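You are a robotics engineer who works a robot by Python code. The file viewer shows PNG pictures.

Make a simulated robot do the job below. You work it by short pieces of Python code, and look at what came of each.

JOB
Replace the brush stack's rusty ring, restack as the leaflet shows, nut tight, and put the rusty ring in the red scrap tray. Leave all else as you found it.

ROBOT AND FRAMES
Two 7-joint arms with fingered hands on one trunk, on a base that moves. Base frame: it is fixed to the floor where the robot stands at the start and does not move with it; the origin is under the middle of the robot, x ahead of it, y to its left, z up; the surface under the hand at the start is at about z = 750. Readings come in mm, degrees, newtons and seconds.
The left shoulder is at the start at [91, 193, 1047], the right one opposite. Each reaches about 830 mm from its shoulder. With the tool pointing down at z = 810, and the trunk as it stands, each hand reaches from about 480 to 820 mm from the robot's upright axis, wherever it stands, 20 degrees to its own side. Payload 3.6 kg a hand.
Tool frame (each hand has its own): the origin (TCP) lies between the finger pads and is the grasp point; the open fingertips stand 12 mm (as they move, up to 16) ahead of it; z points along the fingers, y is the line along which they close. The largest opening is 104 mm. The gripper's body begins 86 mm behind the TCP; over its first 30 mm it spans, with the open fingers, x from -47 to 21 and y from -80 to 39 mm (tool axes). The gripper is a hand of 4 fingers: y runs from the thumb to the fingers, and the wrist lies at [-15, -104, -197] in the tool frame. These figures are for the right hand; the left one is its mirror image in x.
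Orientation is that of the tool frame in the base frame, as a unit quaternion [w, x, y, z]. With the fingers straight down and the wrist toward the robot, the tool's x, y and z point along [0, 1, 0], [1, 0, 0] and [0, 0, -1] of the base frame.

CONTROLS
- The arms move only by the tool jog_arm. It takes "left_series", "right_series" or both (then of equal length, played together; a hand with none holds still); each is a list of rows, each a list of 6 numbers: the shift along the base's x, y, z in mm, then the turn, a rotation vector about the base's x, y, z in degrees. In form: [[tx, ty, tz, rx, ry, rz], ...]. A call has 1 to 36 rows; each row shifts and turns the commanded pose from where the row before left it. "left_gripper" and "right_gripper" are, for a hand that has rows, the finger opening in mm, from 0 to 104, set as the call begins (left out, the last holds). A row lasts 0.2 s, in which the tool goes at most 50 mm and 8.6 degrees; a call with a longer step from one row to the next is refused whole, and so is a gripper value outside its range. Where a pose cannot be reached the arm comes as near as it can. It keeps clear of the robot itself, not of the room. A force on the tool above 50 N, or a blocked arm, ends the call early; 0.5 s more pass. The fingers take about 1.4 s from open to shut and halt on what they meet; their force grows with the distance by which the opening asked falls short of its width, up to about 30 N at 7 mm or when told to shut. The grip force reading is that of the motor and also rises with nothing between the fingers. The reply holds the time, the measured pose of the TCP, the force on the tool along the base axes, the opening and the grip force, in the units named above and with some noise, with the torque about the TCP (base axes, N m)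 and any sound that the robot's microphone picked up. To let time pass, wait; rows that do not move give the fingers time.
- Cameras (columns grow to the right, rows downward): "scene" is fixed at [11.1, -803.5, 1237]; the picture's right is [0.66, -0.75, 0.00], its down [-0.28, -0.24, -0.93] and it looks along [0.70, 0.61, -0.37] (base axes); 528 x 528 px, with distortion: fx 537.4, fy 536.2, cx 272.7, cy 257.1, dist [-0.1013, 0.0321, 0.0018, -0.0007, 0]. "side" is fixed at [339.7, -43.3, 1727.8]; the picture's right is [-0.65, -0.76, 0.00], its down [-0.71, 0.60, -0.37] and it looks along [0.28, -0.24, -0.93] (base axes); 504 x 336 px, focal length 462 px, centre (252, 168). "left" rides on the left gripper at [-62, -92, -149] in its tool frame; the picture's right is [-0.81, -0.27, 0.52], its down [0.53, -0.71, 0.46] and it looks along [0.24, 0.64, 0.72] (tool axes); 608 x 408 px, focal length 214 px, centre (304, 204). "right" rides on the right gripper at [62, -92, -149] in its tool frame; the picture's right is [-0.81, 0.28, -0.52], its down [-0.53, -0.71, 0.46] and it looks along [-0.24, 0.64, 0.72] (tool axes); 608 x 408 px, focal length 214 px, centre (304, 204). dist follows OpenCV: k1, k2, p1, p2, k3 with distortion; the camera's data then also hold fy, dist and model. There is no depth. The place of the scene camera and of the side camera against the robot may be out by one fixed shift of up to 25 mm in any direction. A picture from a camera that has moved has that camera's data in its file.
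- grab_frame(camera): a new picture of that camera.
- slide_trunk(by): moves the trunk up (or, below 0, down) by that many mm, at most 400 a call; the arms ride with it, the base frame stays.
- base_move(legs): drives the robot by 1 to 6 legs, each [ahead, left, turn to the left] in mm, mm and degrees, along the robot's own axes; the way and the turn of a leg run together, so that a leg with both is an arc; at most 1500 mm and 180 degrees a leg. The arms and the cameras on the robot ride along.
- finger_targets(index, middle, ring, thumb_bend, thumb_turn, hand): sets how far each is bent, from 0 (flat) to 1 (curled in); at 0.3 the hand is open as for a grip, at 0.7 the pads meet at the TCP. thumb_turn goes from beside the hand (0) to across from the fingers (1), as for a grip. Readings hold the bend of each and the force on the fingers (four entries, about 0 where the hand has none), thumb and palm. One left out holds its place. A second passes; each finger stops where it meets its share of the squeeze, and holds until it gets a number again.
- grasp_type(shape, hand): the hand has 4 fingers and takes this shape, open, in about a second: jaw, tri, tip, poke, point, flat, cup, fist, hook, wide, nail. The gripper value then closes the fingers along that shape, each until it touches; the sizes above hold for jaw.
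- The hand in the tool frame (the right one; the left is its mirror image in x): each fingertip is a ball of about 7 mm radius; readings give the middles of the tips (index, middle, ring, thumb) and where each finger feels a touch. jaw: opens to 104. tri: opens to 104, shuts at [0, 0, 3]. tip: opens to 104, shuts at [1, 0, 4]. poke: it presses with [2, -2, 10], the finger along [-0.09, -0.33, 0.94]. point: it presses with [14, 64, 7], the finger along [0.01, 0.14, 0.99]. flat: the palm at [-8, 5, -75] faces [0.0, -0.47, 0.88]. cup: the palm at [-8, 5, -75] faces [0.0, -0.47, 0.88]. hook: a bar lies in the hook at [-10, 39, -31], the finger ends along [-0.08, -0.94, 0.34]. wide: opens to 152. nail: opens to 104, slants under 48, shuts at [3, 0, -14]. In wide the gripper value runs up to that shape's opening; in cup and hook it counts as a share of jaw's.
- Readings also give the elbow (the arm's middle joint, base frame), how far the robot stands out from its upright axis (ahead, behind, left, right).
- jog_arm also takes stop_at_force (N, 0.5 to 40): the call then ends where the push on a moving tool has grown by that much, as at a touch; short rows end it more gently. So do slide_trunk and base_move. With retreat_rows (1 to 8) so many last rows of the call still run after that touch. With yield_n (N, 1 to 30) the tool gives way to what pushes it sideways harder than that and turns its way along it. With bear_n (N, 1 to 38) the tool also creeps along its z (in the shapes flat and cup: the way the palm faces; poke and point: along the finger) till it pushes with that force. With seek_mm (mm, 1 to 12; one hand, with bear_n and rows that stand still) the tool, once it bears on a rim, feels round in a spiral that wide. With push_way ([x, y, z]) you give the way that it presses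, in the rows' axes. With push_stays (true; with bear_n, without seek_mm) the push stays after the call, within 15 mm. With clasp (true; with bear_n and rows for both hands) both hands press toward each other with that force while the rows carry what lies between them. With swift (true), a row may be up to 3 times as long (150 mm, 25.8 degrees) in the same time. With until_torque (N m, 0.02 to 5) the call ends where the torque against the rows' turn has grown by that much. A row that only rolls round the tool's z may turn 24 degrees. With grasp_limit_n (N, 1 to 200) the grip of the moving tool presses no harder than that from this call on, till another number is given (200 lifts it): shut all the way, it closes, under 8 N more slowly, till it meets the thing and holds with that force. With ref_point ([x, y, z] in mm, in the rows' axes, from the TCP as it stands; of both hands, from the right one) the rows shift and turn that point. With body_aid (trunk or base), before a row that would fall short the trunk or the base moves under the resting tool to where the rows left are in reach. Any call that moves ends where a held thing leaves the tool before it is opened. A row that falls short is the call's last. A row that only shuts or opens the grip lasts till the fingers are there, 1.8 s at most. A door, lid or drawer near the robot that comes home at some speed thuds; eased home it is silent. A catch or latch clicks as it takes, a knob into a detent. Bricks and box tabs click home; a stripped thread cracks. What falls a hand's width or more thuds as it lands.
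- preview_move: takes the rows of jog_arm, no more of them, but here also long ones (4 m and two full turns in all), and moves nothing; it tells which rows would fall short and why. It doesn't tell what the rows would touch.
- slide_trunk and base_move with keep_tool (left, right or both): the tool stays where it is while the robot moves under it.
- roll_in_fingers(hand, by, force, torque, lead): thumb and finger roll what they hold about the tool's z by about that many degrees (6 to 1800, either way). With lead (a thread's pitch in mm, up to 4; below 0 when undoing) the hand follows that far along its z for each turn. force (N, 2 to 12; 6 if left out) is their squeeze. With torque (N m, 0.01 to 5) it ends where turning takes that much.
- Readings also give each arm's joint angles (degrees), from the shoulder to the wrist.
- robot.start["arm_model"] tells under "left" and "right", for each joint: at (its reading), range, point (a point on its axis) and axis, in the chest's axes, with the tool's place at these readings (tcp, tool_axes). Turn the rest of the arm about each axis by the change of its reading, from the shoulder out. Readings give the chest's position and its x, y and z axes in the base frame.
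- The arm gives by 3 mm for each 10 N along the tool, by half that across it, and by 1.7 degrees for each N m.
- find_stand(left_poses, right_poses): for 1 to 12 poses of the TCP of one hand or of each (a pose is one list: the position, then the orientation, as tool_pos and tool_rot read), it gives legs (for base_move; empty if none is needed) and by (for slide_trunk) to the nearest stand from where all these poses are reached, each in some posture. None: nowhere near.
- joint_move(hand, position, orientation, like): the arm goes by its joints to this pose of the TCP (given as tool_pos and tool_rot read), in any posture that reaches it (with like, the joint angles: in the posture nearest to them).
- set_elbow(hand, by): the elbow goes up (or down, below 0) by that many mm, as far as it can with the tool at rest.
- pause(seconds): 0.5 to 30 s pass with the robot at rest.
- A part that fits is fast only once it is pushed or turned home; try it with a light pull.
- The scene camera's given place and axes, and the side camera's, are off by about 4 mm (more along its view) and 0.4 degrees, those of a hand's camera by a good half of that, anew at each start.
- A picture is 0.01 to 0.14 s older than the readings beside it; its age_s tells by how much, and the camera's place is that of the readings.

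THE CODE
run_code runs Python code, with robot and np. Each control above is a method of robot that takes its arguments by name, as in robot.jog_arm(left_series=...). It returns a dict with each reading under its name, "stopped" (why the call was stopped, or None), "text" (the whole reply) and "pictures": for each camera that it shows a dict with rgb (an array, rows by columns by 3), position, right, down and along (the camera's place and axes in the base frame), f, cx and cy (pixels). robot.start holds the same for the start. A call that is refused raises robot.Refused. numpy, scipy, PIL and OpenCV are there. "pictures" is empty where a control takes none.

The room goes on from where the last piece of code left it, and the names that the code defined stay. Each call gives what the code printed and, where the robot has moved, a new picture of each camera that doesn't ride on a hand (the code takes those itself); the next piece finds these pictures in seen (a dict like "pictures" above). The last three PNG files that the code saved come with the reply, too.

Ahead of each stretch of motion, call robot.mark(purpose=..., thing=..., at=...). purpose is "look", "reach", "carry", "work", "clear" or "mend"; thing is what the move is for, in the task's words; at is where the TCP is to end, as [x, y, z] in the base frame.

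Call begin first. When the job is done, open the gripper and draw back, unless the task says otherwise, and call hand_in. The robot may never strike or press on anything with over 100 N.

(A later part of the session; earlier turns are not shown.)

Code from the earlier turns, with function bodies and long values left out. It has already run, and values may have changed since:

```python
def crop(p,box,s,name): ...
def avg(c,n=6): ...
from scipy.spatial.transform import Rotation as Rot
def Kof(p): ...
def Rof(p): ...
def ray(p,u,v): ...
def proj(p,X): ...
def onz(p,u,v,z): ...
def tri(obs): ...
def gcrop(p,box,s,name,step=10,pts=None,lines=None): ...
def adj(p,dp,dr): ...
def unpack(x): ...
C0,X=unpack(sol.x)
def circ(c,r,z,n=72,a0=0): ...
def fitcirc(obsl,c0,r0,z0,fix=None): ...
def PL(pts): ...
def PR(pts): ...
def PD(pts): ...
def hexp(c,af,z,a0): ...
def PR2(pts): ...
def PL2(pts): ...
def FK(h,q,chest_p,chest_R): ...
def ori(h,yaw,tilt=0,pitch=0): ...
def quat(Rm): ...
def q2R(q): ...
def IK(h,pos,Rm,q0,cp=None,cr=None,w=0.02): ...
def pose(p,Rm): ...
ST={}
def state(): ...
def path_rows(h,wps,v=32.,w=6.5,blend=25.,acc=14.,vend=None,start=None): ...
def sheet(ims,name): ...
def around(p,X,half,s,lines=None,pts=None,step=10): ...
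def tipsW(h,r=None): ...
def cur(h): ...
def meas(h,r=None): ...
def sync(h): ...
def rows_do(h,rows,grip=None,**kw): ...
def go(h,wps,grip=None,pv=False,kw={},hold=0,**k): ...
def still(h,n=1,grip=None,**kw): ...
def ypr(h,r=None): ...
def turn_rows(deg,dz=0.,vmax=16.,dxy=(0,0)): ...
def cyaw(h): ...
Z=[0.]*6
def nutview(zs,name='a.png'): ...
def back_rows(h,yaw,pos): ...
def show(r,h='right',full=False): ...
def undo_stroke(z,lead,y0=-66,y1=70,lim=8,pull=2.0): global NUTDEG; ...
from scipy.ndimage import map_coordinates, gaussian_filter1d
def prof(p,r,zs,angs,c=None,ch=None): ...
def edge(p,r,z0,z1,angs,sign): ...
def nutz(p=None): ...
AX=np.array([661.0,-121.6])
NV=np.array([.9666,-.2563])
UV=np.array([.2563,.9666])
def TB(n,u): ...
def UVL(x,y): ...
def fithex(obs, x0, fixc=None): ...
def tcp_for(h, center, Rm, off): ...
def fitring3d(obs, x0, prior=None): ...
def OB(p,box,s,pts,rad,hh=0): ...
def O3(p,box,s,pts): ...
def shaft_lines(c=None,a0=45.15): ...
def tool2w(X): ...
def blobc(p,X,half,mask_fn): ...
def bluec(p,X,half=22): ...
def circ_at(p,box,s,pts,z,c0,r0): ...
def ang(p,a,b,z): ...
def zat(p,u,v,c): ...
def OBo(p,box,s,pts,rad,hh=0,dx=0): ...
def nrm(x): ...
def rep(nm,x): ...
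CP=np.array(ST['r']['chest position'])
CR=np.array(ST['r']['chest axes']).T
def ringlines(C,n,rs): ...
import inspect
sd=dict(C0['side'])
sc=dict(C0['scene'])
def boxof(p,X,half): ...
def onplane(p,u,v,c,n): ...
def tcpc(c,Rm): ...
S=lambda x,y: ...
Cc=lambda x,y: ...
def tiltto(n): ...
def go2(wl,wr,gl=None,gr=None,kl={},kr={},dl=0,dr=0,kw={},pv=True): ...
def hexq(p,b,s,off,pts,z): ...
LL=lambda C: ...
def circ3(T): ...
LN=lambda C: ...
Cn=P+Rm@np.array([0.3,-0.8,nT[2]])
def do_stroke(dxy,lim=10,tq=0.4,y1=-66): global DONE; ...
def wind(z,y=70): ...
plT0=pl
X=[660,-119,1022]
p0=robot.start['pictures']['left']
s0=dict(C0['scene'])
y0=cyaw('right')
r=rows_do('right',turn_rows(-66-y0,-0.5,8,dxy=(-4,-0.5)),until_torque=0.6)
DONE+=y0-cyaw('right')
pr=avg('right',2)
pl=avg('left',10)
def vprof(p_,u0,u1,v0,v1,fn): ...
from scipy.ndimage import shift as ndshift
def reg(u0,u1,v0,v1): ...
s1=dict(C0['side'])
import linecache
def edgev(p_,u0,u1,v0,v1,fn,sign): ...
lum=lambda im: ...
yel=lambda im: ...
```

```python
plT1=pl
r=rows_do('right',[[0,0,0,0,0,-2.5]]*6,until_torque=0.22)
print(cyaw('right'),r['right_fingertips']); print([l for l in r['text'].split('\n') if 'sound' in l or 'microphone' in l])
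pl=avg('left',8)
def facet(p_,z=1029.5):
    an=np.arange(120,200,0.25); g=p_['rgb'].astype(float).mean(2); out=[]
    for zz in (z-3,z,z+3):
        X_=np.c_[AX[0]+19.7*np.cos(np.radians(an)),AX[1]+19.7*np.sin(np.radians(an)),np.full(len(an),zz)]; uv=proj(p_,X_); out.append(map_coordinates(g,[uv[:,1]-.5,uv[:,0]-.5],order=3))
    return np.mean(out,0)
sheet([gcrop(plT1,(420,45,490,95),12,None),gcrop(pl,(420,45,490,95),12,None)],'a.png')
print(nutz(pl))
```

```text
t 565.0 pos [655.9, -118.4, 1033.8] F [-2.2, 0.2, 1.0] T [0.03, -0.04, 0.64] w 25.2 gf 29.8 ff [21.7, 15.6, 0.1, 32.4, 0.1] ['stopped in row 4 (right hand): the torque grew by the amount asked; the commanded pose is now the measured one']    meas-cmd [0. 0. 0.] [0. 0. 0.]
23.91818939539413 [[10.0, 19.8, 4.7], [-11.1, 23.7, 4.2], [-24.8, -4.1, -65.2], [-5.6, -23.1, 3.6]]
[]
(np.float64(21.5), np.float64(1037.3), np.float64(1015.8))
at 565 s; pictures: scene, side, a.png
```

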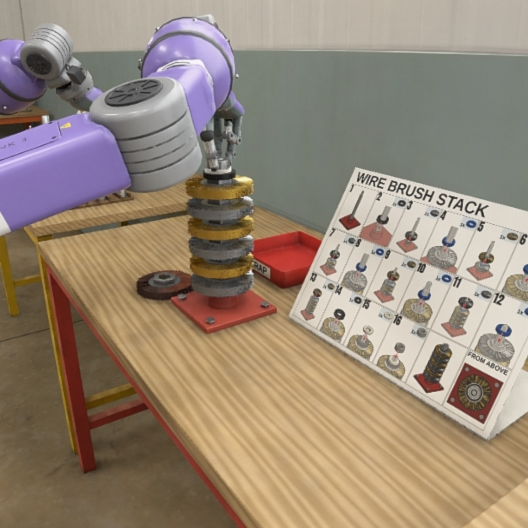

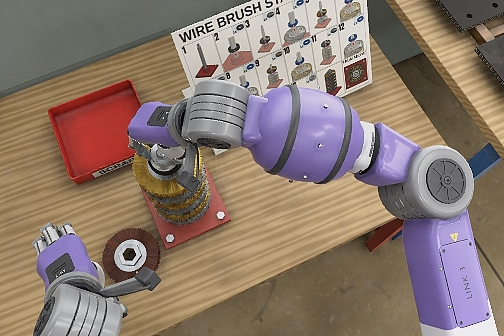

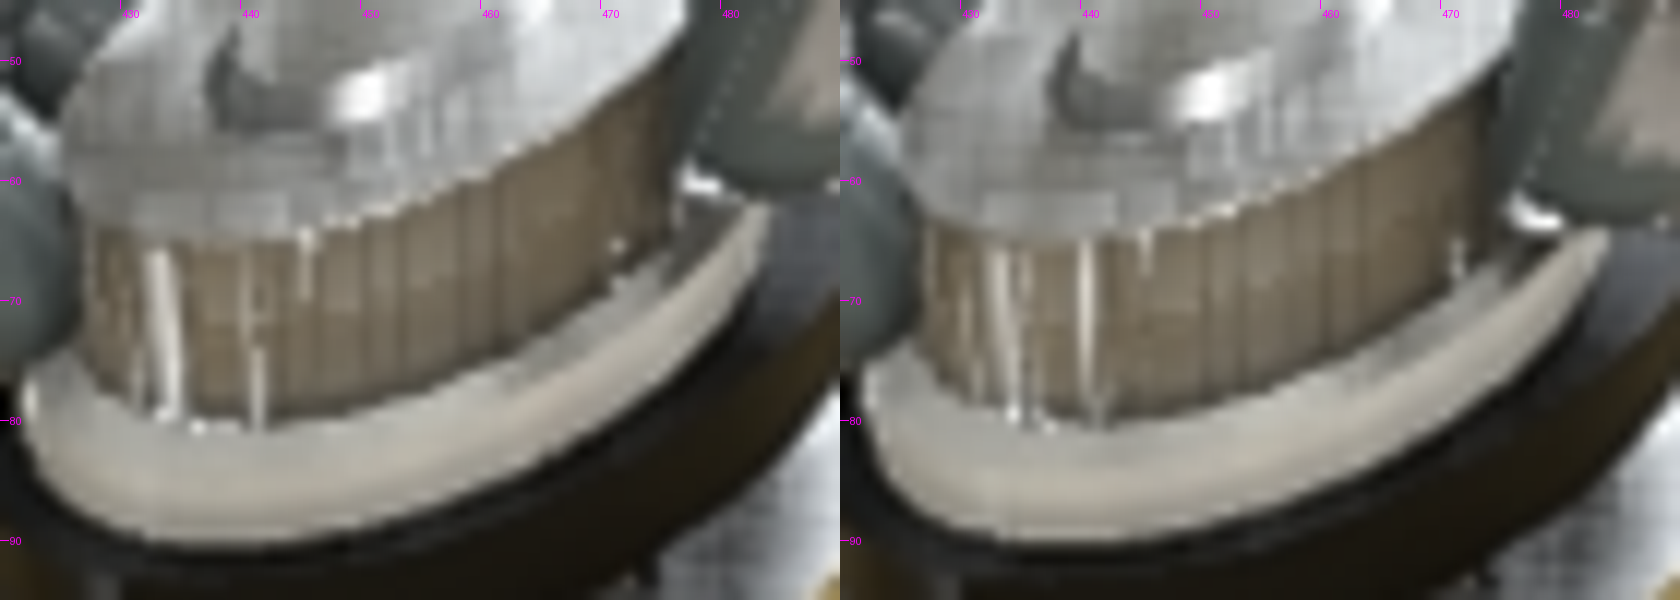

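```python
def edgec(p_,r_,z0,z1,an,sign):
    zs=np.arange(z0,z1,0.02); d=sign*gaussian_filter1d(prof(p_,r_,zs,an),25,order=1); k=np.argmax(d); w=np.clip(d-0.5*d[k],0,None); w[np.abs(zs-zs[k])>1.5]=0; return (zs*w).sum()/w.sum()
def nutf(p_):
    an=np.arange(125,170,0.5); wb=edgec(p_,23,1011,1019,an,1); return round(edgec(p_,19.7,1018,1028,an,-1)-wb,2),round(edgec(p_,19.7,1032,1044,an,1)-wb,2),round(wb,2)
print('start',nutf(p0),'0.24Nm',nutf(plT0),'0.65',nutf(plT1),'now',nutf(pl))
plT2=pl
y0=cyaw('right')
r=rows_do('right',[[-0.05,0,-0.015,0,0,-3.]]*10,until_torque=0.45)
print(cyaw('right'),r['right_fingertips'])
pl=avg('left',10); print(nutf(pl))
sheet([gcrop(plT2,(415,25,495,95),10,None),gcrop(pl,(415,25,495,95),10,None)],'a.png')
```

```text
start (np.float64(5.89), np.float64(20.75), np.float64(1014.64)) 0.24Nm (np.float64(7.09), np.float64(21.79), np.float64(1015.55)) 0.65 (np.float64(7.02), np.float64(21.53), np.float64(1015.47)) now (np.float64(6.98), np.float64(21.45), np.float64(1015.61))
t 566.4 pos [664.4, -112.1, 1033.2] F [14.3, 5.4, -1.3] T [0.09, -0.12, 0.13] w 13.0 gf 29.9 ff [0.0, 13.4, 0.0, 0.0, 0.0] ['stopped in row 4 (right hand): the held thing left the tool; the commanded pose is now the measured one']    meas-cmd [0. 0. 0.] [0. 0. 0.]
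13.47512600703965 [[6.2, 11.7, 3.8], [-7.9, 15.9, 3.7], [-24.8, -4.1, -65.2], [14.5, 12.3, -9.5]]
(np.float64(7.04), np.float64(22.01), np.float64(1013.8))
at 573 s; pictures: scene, side, a.png
```

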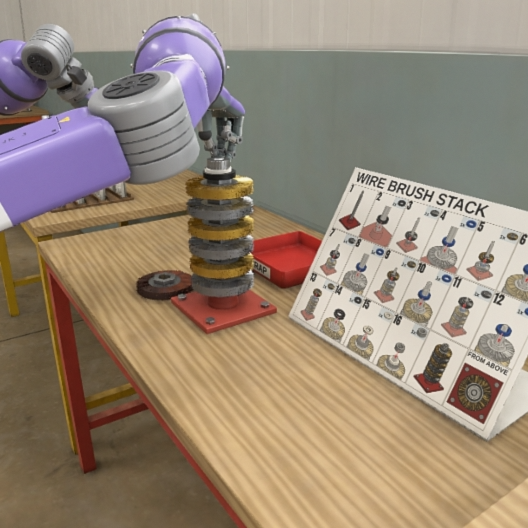

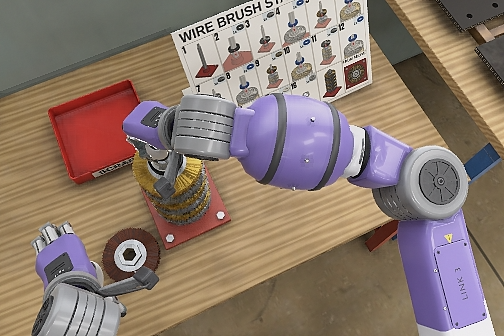

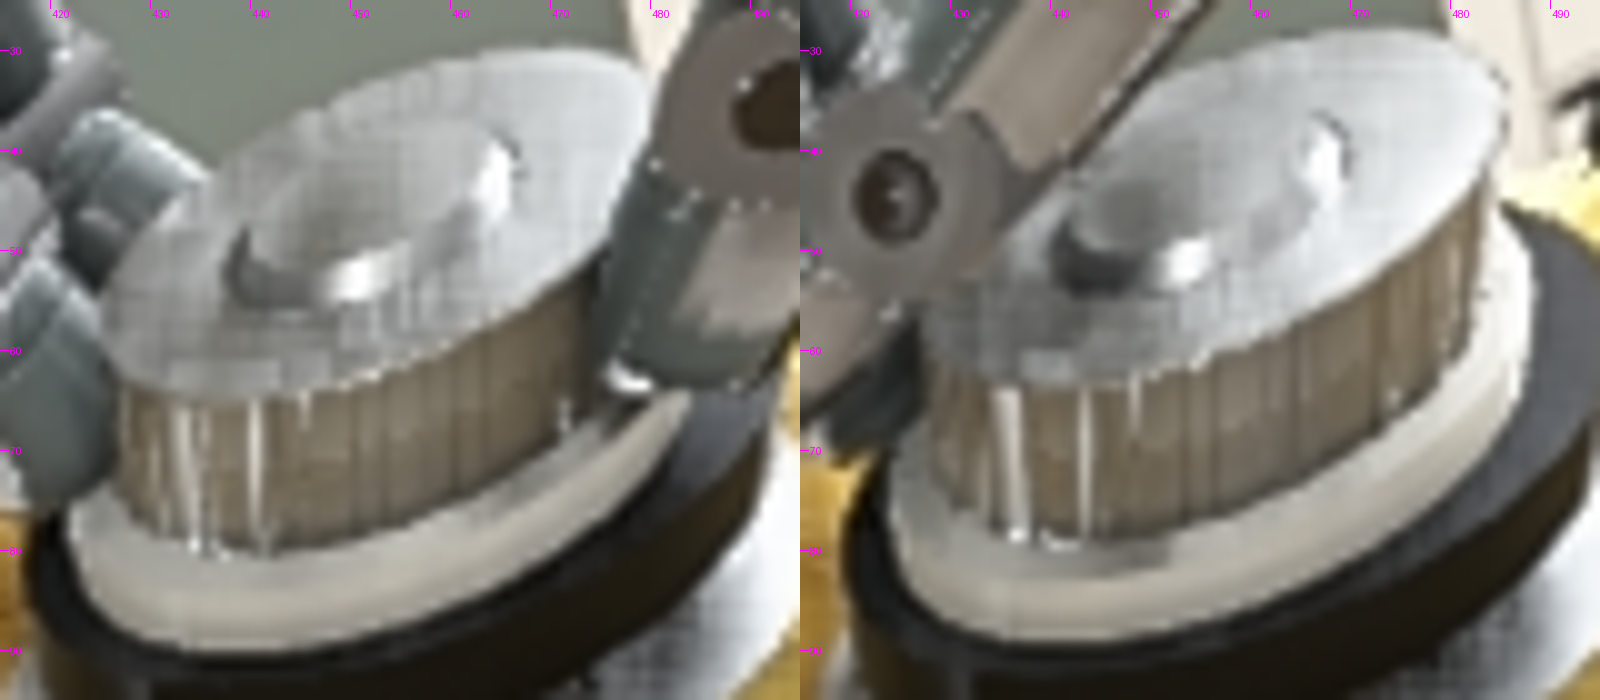

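```python
p,Rm=cur('right')
RR0=ori('right',0,0,0)
park=np.array([560,-290,1030.])
robot.mark(purpose='clear',thing='nut',at=[float(x) for x in park])
r=rows_do('right',[[2.5,1,3,0,0,0],[2,1,8,0,0,0],[0,0,12,0,0,0]])
p,Rm=cur('right')
r=go('right',[(p+[-10,-20,22],None,20),((610,-230,1075),RR0),(park,None)],grip=80,pv=True,blend=20)
pl=avg('left',10); sc['rgb']=avg('scene',10)['rgb']; sd['rgb']=avg('side',8)['rgb']; print(nutf(pl))
sheet([around(p0,X,48,9),around(pl,X,48,9)],'a.png')
sheet([gcrop(sc,(195,150,245,200),16,None),around(sd,[662,-122,1020],24,16.6)],'b.png')
sheet([gcrop(sd,(30,60,230,300),4,None,step=20),gcrop(pl,(280,60,520,300),4,None,step=20)],'c.png')
```

```text
t 574.6 pos [663.9, -113.6, 1057.2] F [0.1, 0.3, -0.1] T [-0.01, -0.01, 0.0] w 5.2 gf 0.1 ff [0.1, 0.0, 0.1, 0.0, 0.0]     meas-cmd [-5.  -3.5  1. ] [-0.22  0.47 -0.16]
10 rows; every row is in reach
t 577.1 pos [553.8, -292.2, 1030.9] F [-0.5, 0.3, 0.4] T [0.0, -0.01, -0.01] w 80.6 gf 0.1 ff [0.1, 0.0, 0.1, 0.0, 0.0]     meas-cmd [-6.2 -2.2  0.9] [-0.08  0.24 -0.  ]
(np.float64(6.98), np.float64(21.83), np.float64(1015.1))
at 577 s; pictures: scene, side, a.png, b.png, c.png
```

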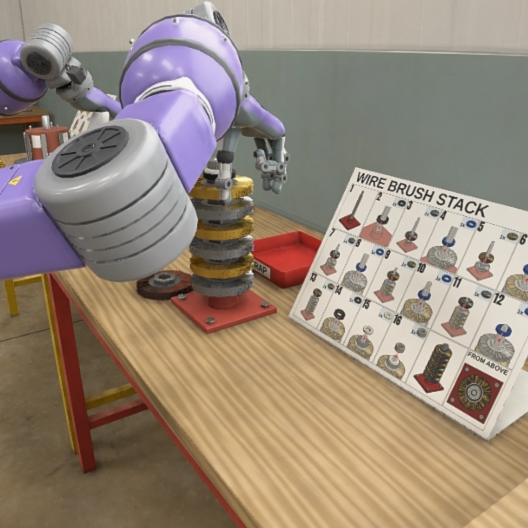

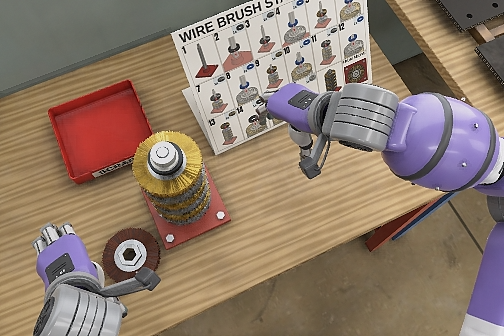

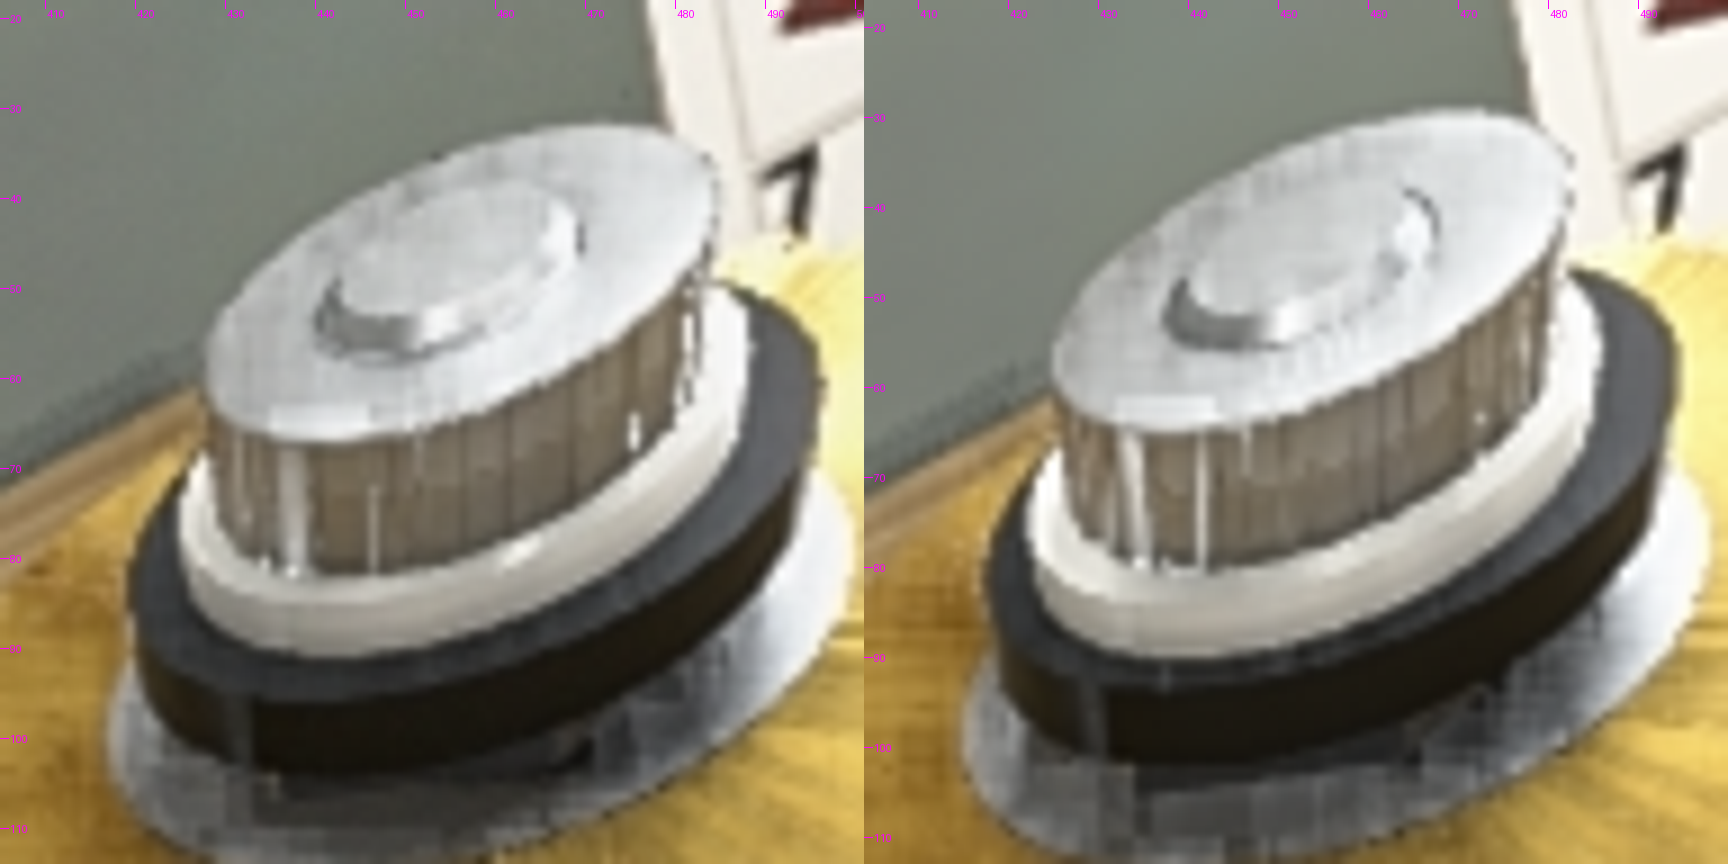

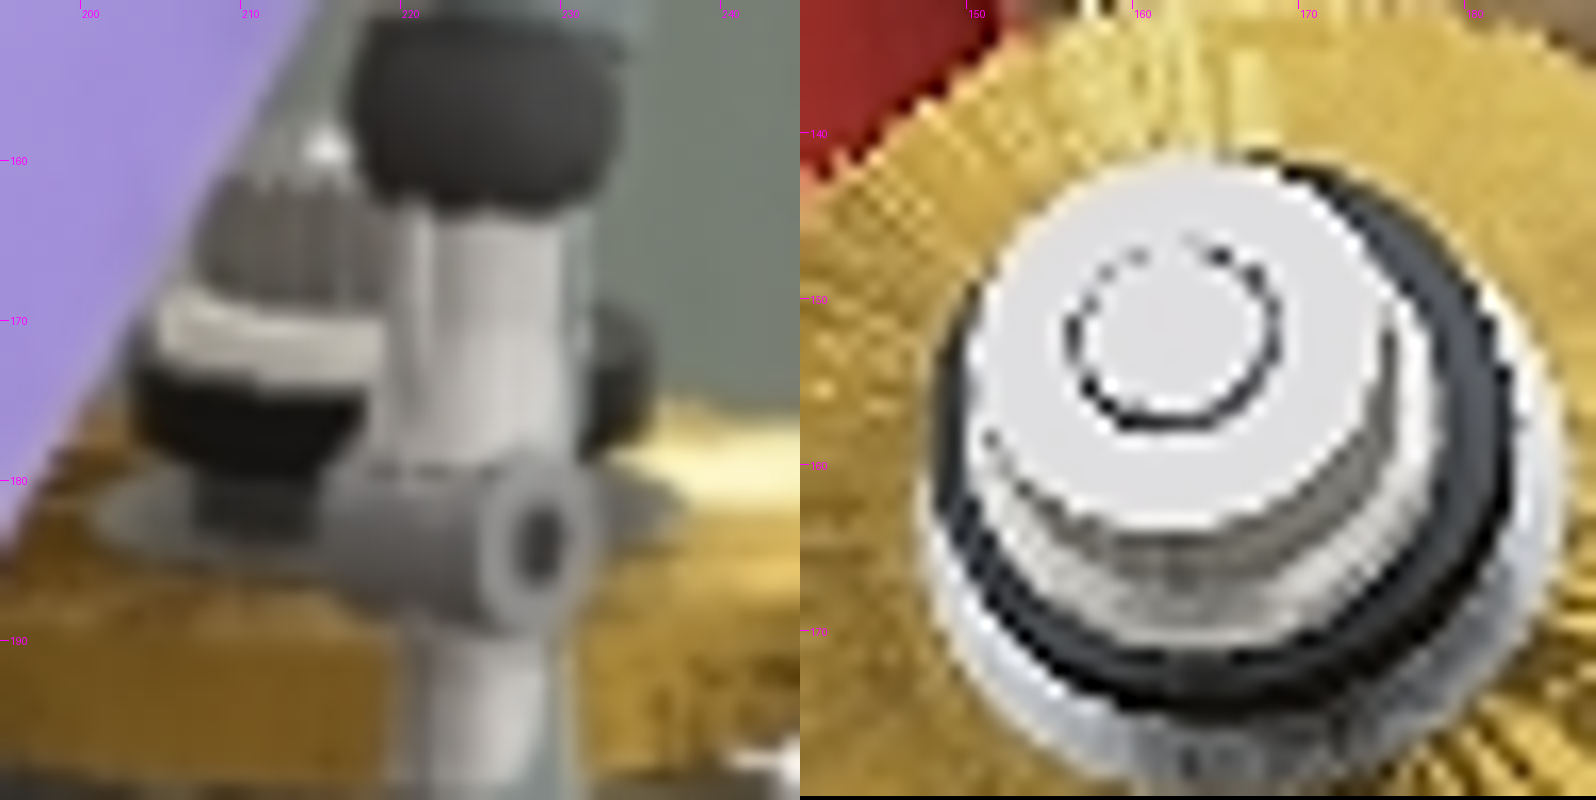

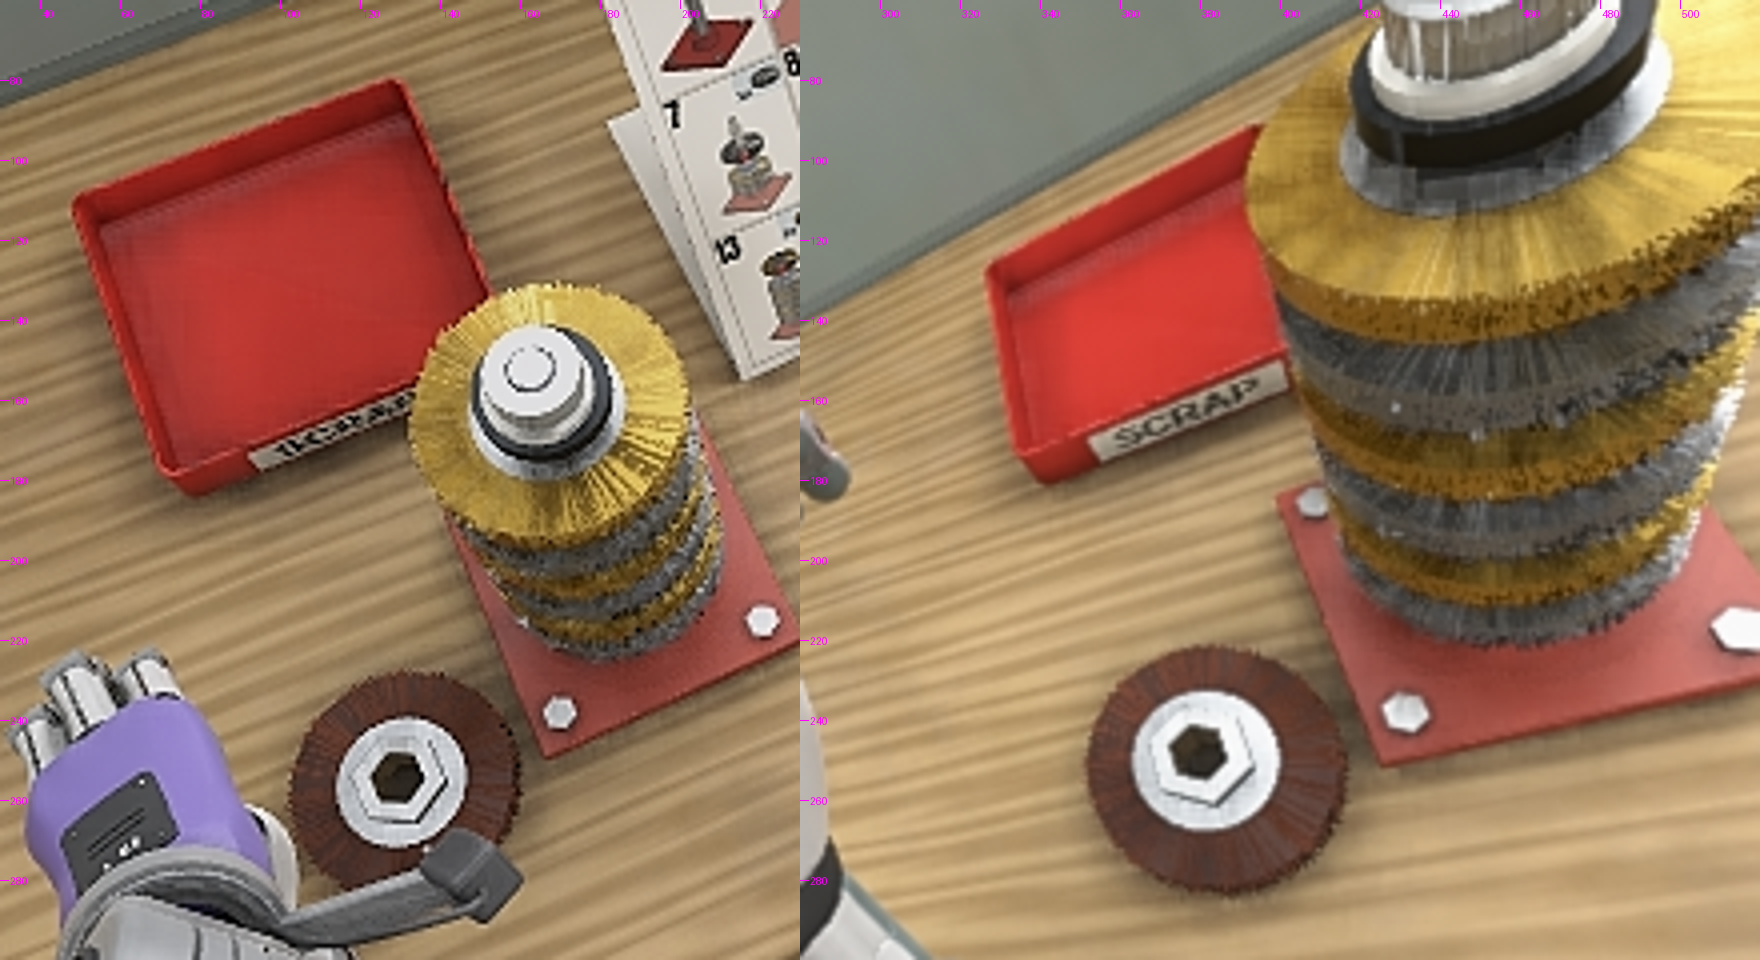

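```python
bS=(30,60)
cr=circ_at(sd,bS,4,[(337,782),(467,782),(402,717),(402,847)],768,(643,33),32); print('rusty side',cr)
cl=circ_at(pl,(280,60),4,[(1133-800,760),(1281-800,760),(1207-800,690),(1207-800,831)],768,(643,33),32); print('rusty left',cl)
for nm,(x,y) in dict(FL=(72,202),FR=(398,76),NL=(163,473)).items(): print(nm,onz(sd,30+x/4,60+y/4,787).round(0))
for nm,(x,y) in dict(FLfloor=(102,230),FRfloor=(408,110)).items(): print(nm,onz(sd,30+x/4,60+y/4,754).round(0))
print('NL foot',onz(sd,30+193/4,60+497/4,751).round(0))
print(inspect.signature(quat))
RUS=np.array([cl[0],cl[1],751.5])
for yaw in (-15,0,15,30):
    Rm=ori('left',yaw,0,0)
    for c in ((914,-84),(912,-65)):
        poses=[[*tcp_for('left',[c[0],c[1],764],Rm,[4,3,0]),*quat(Rm)],[*tcp_for('left',[c[0],c[1],850],Rm,[4,3,0]),*quat(Rm)],[*tcp_for('left',[RUS[0],RUS[1],761],ori('left',0,0,0),[4,3,0]),*quat(ori('left',0,0,0))]]
        poses=[[float(v) for v in q] for q in poses]
        f=robot.find_stand(left_poses=poses); print(yaw,c,f.get('legs'),f.get('by'))
print(f['text'])
```

```text
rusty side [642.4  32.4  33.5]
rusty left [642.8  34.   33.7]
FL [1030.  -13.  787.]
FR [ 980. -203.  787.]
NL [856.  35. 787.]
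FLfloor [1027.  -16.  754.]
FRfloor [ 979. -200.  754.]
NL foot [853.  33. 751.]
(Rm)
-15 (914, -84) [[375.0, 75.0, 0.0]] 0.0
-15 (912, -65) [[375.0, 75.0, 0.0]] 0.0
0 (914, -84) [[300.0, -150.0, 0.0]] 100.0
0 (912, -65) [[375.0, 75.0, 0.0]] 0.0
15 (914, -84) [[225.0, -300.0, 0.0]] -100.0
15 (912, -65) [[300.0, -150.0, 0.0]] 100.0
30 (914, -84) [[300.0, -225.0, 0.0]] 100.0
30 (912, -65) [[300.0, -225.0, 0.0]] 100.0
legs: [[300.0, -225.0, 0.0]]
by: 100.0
at 577 s; pictures: scene, side
```

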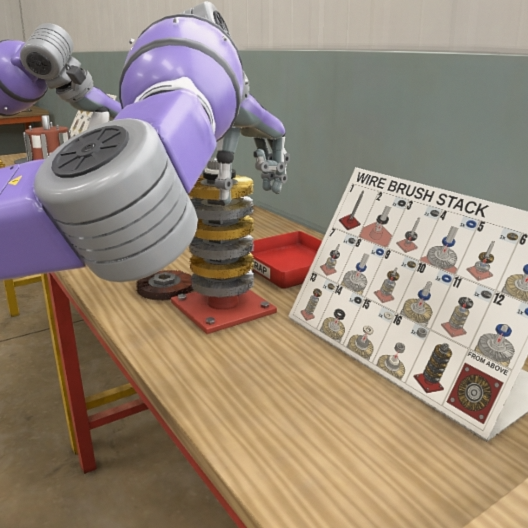

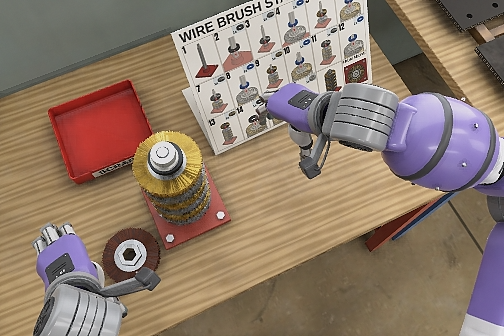

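```python
r=ST['r']; cp0=np.array(r['chest position']); cr0=np.array(r['chest axes']); print(cp0,cr0,CP,CR)
ql=np.array(r['left_joint angles']); b0=np.array([-3.1,3.5,0])
def chest(bx,by,th):
    Rz=Rot.from_euler('z',th,degrees=True).as_matrix(); return np.array([bx,by,0])+Rz@(CP-b0),Rz@CR
print(FK('left',ql,CP,CR)[0],r['left_tool_pos'])
def clear(J):
    d=1e9
    for a,b in ((J[3],J[5]),(J[5],J[6]),(J[1],J[3])):
        for t in np.linspace(0,1,15):
            X_=a+(b-a)*t; rr=np.hypot(X_[0]-660,X_[1]+120)
            d=min(d,np.hypot(max(rr-58,0),max(X_[2]-1000,0)),np.hypot(max(rr-28,0),max(X_[2]-1040,0)))
    return round(d)
TC=np.array([918,-72])
for (adv,lat,th) in [(110,0,-20),(130,0,-20),(100,0,-30),(110,-40,-25),(110,40,-35),(130,0,-25),(80,0,-40),(190,0,0)]:
    B=b0[:2]+adv*NV[:2]+lat*UV[:2]; cp_,cr_=chest(*B,th); out=[]
    for nm,c,z,yaw in [('hold',(579,66),1024,0),('pick',RUS,761,-10),('over',TC,830,-15),('put',TC,764,-15)]:
        Rm=ori('left',yaw,0,0); q,e,J=IK('left',tcp_for('left',[c[0],c[1],z],Rm,[4,3,0]),Rm,ql,cp_,cr_); out.append(f"{nm}: e{e:.0f} el{q[3]:.0f} w{q[5]:.0f} cl{clear(J)}")
    print((adv,lat,th),B.round(0),' | '.join(out))
```

```text
[  75.7   -0.4 1056.5] [[ 0.81  0.   -0.58]
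 [ 0.    1.    0.  ]
 [ 0.58  0.    0.81]] [  76.    -1.  1057.7] [[ 0.81  0.    0.58]
 [ 0.    1.    0.  ]
 [-0.58  0.    0.81]]
[ 577.08   67.57 1023.93] [575.5, 68.0, 1023.3]
(110, 0, -20) [103. -25.] hold: e0 el136 w-108 cl262 | pick: e0 el132 w-76 cl141 | over: e0 el42 w-63 cl97 | put: e0 el38 w-56 cl91
(130, 0, -20) [123. -30.] hold: e0 el139 w-110 cl262 | pick: e0 el136 w-77 cl141 | over: e0 el54 w-65 cl106 | put: e0 el51 w-59 cl102
(100, 0, -30) [ 94. -22.] hold: e0 el139 w-114 cl262 | pick: e0 el135 w-70 cl141 | over: e0 el54 w-64 cl103 | put: e0 el50 w-58 cl98
(110, -40, -25) [ 93. -63.] hold: e0 el137 w-110 cl262 | pick: e0 el133 w-66 cl141 | over: e0 el51 w-64 cl96 | put: e0 el47 w-57 cl90
(110, 40, -35) [113.  14.] hold: e2 el143 w-115 cl262 | pick: e0 el140 w-75 cl141 | over: e0 el65 w-66 cl114 | put: e0 el62 w-60 cl110
(130, 0, -25) [123. -30.] hold: e0 el141 w-113 cl262 | pick: e0 el139 w-75 cl141 | over: e0 el62 w-66 cl110 | put: e0 el59 w-60 cl106
(80, 0, -40) [ 74. -17.] hold: e0 el138 w-84 cl262 | pick: e0 el135 w-57 cl141 | over: e0 el56 w-63 cl101 | put: e0 el52 w-56 cl97
(190, 0, 0) [181. -45.] hold: e0 el138 w-101 cl262 | pick: e0 el134 w-81 cl141 | over: e0 el49 w-63 cl109 | put: e0 el46 w-56 cl103
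at 577 s; pictures: none, as the robot has not moved
```

```python
robot.mark(purpose='reach',thing='rusty ring',at=[640,31,761])
r=robot.base_move(legs=[[113,7,-22]],keep_tool='left'); show(r,'left'); print(); print(r['text'])
sync('left'); sync('right')
pl=avg('left',3)
sheet([gcrop(pl,(0,0,608,408),2,None,step=50,lines=[proj(pl,circ(RUS,57.3,768)),proj(pl,circ(RUS,33,768))])],'a.png')
```

```text
t 580.8 pos [577.5, 72.1, 1024.0] F [0.4, 0.0, -0.2] T [-0.02, -0.01, 0.02] w 139.2 gf 0.1 ff [0.0, 0.0, 0.0, 0.1, 0.0]  
clock: 580.8
left_tool_pos: [577.5, 72.1, 1024.0]
left_tool_rot: [0.002, 0.705, 0.709, 0.001]
left_force: [0.4, 0.0, -0.2]
left_ft_torque: [-0.02, -0.01, 0.02]
left_grip_width: 139.2
left_gripper_force: 0.1
left_shape: wide
left_bend: [0.2, 0.21, 0.18, 0.0, 1.0]
left_finger forces: [0.0, 0.0, 0.0, 0.0, 0.1, 0.0]
left_fingertips: [[-6.2, 74.8, -8.4], [11.4, 75.9, -7.2], [28.0, 75.5, -9.5], [0.2, -76.1, -8.6]]
left_joint angles: [137.8, 68.3, -58.4, 137.7, 86.3, -114.9, 83.3]
left_elbow: [495.7, 341.3, 1089.1]
right_tool_pos: [522.1, -490.7, 1031.0]
right_tool_rot: [-0.003, 0.826, 0.563, -0.003]
right_force: [-0.4, 0.5, -0.1]
right_ft_torque: [-0.02, 0.0, 0.05]
right_grip_width: 80.6
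right_gripper_force: 0.0
right_shape: tri
right_bend: [0.39, 0.4, 0.95, 0.39, 0.99]
right_finger forces: [0.0, 0.0, 0.0, 0.1, 0.1, 0.1]
right_fingertips: [[8.6, 46.8, 4.0], [-9.1, 46.7, 3.9], [-24.5, -7.1, -55.1], [-0.3, -47.8, 3.6]]
right_joint angles: [150.3, 64.7, -86.8, 102.9, 83.3, -83.7, 38.2]
right_elbow: [161.7, -531.9, 1113.7]
trunk travel left (down, up): [-272.0, 264.0]
robot x, y, heading: [114.3, -12.8, -21.3]
stands out: [627.0, 289.0, 542.0, 529.0]
chest position: [183.9, -41.6, 1056.7]
chest axes: [[0.7567, -0.2979, -0.582], [0.3664, 0.9305, 0.0001], [0.5415, -0.2133, 0.8132]]
at 581 s; pictures: scene, side, a.png
```

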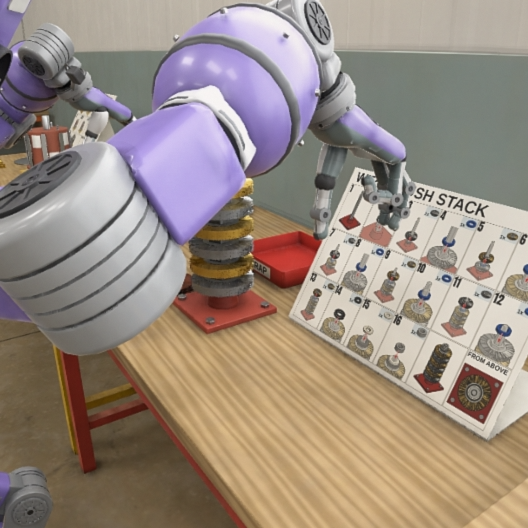

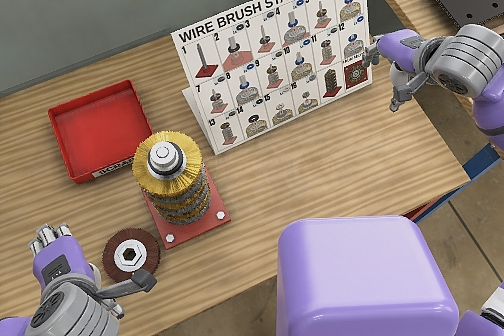

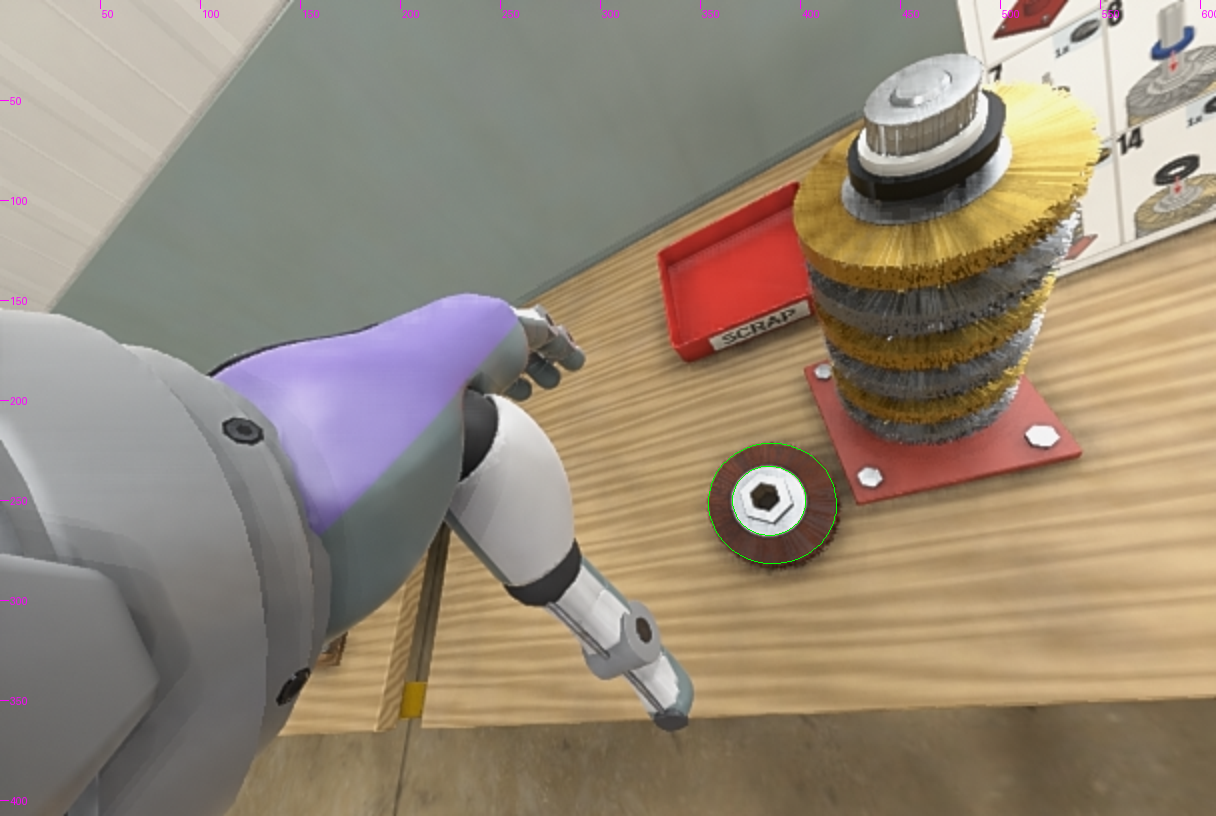

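```python
RLp=ori('left',-8,0,0); RLt=ori('left',-15,0,0)
gP=tcp_for('left',[RUS[0],RUS[1],760.3],RLp,[4,3,0]); gT=np.r_[TB(238.5,120)[:2],763.]; print(gP,gT)
carry=[(gP+[5,8,70],None),((760,70,845),RLt),((868,12,845),None),(gT+[0,0,72],None),(gT+[0,0,45],None,14)]
rowsA=path_rows('left',[((615,45,900),RLp),(gP+[0,0,60],None),(gP,None)],v=45)
rowsB=path_rows('left',carry+[(gT,None)],v=45,start=(gP,RLp))
print(len(rowsA),len(rowsB),robot.preview_move(left_series=rowsA+rowsB)['text'])
cpn=np.array(r['chest position']); crn=np.array(r['chest axes']).T; q=np.array(r['left_joint angles'])
for c in carry[1:]+[(gT,None)]:
    q,e,J=IK('left',np.array(c[0],float),RLt,q,cpn,crn); print(np.round(c[0]),round(e,1),q.round(0),clear(J),J[3].round(0))
r=go('left',[((615,45,900),RLp),(gP+[0,0,70],None),(gP+[0,0,36],None,14)],grip=135,pv=True,blend=25,v=40)
pl=avg('left',3); tp=tipsW('left'); print(tp, r['left_elbow'])
L=[circ(RUS,57.3,768),circ(RUS,33,768)]+[np.array([t,t-[0,0,36]]) for t in tp]
sheet([around(pl,RUS+[0,0,20],100,4.5,lines=L)],'a.png')
```

```text
[639.27  30.46 760.3 ] [922.29 -66.74 763.  ]
9 16 every row is in reach
left fingertips at the last pose, as now bent (base frame): [[994.0, -91.0, 770.0], [1000.0, -75.0, 769.0], [1004.0, -59.0, 772.0], [850.0, -47.0, 771.0]]
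[760  70 845] 0.0 [108.  69. -70. 110.  59. -70.  49.] 168 [ 496.  346. 1015.]
[868  12 845] 0.0 [113.  48. -69.  77.  58. -68.  35.] 154 [ 558.  246. 1004.]
[922. -67. 835.] 0.0 [114.  25. -62.  44.  51. -64.  24.] 112 [ 580.  125. 1001.]
[922. -67. 808.] 0.0 [112.  24. -61.  44.  50. -62.  24.] 109 [577. 123. 987.]
[922. -67. 763.] 0.0 [107.  22. -59.  40.  48. -57.  23.] 105 [572. 116. 966.]
10 rows; every row is in reach
t 583.2 pos [640.6, 29.8, 795.6] F [-0.1, 0.5, -0.4] T [0.0, -0.01, 0.02] w 134.6 gf 0.0 ff [0.0, 0.1, 0.0, 0.0, 0.0]     meas-cmd [ 1.33 -0.66 -0.7 ] [0.09 0.08 0.13]
[[713.25  14.1  802.18]
 [716.35  30.03 801.7 ]
 [718.85  47.35 804.42]
 [566.27  39.75 803.61]] [495.2, 343.5, 1003.7]
at 583 s; pictures: scene, side, a.png
```

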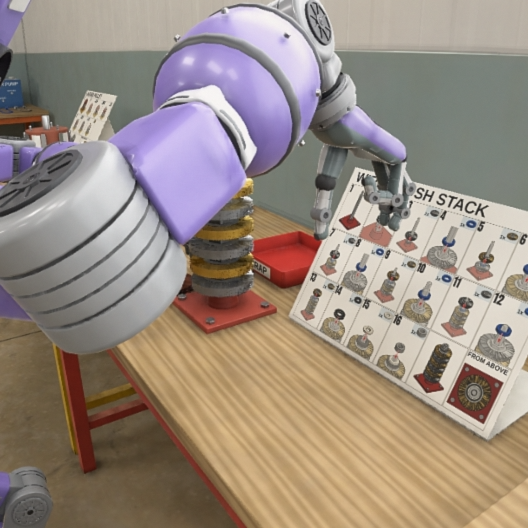

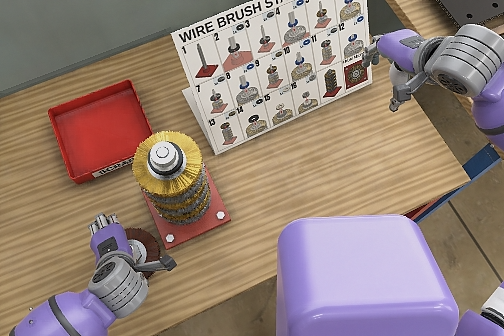

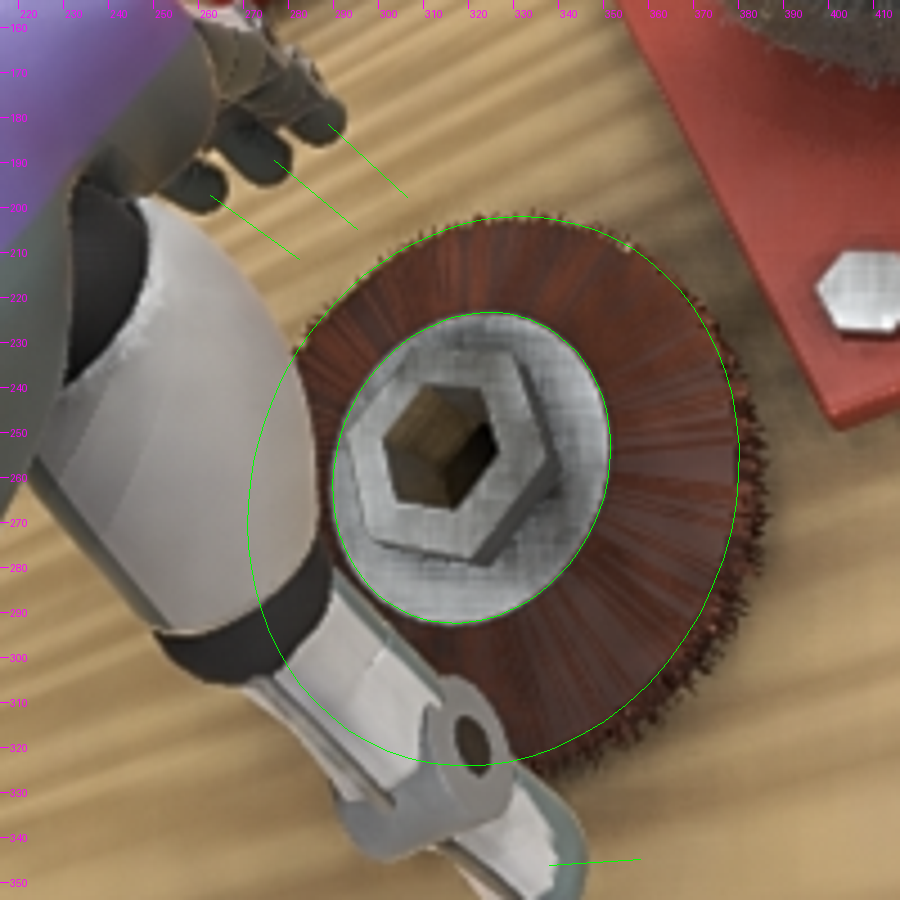

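```python
r=go('left',[(gP+[0,0,15],None,12),(gP+[-0.5,0,0],None,5)],blend=3,kw=dict(stop_at_force=4))
r=still('left',6,grip=0,grasp_limit_n=200); print(tipsW('left'))
PB,RB=meas('left'); bT=RB.T@(RUS-PB); print(bT)
p,_=cur('left')
ok=98<r['left_grip_width']<118 and not r['stopped'] and r['left_gripper_force']>20
if ok:
    robot.mark(purpose='carry',thing='rusty ring into the red scrap tray',at=[float(x) for x in gT])
    r=go('left',[(p+[0,0,14],None,8)])
    ok=-6.5<r['left_force'][2]<-2.3 and not r['stopped'] and r['left_grip_width']>98
if ok:
    r=go('left',carry,v=34,acc=10,pv=True)
    pl=avg('left',1); sd['rgb']=avg('side',1)['rgb']; sc['rgb']=avg('scene',1)['rgb']
    P,Rm=meas('left'); Bn=P+Rm@bT; print('ring bottom centre',Bn,r['left_elbow'],r['left_fingertips'])
    tp=tipsW('left')
    tray=np.array([np.r_[TB(n_,u_)[:2],787] for n_,u_ in [(148,3),(329,3),(329,200),(148,200),(148,3)]])
    L=[circ(Bn,57.3,Bn[2]+16.7),circ(Bn,57.3,787),tray]+[np.array([t,[t[0],t[1],787]]) for t in tp]
    sheet([around(pl,Bn,150,3,lines=L),around(sd,Bn,75,6,lines=L)],'a.png')
    sheet([around(sc,Bn,70,6,lines=L)],'b.png')
else: print(r['text'])
```

```text
t 585.2 pos [640.1, 30.7, 758.9] F [-0.3, -0.2, 0.2] T [-0.02, -0.03, 0.0] w 134.6 gf 0.0 ff [0.0, 0.0, 0.0, 0.0, 0.0]     meas-cmd [ 1.33  0.24 -1.4 ] [0.09 0.08 0.13]
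t 587.4 pos [639.9, 30.3, 761.8] F [-3.9, 0.5, 6.4] T [0.07, 0.56, -0.08] w 101.7 gf 30.0 ff [17.8, 10.7, 5.7, 38.6, 0.1]     meas-cmd [ 1.13 -0.16  1.5 ] [ 0.12  0.56 -0.03]
[[701.37  15.78 760.77]
 [702.75  32.25 757.49]
 [702.59  49.53 760.83]
 [577.91  37.63 761.12]]
[ 4.06  2.46 10.28]
t 588.3 pos [638.9, 29.9, 774.0] F [0.5, -0.9, -3.9] T [-0.01, 0.02, 0.02] w 101.7 gf 30.2 ff [17.5, 12.0, 6.4, 34.8, 0.1]     meas-cmd [ 0.13 -0.56 -0.3 ] [0.1  0.24 0.13]
16 rows; every row is in reach
t 592.0 pos [923.4, -64.5, 806.9] F [0.1, 0.1, -3.5] T [-0.03, 0.04, 0.0] w 102.2 gf 30.1 ff [17.7, 11.9, 6.6, 33.8, 0.0]     meas-cmd [ 1.11  2.24 -1.1 ] [-0.07  0.09  0.3 ]
ring bottom centre [926.79 -61.21 796.61] [583.3, 128.4, 1007.6] [[-6.3, 63.1, 0.0], [11.1, 63.0, 3.4], [27.9, 60.3, 1.1], [0.4, -61.3, 1.8]]
at 592 s; pictures: scene, side, a.png, b.png
```

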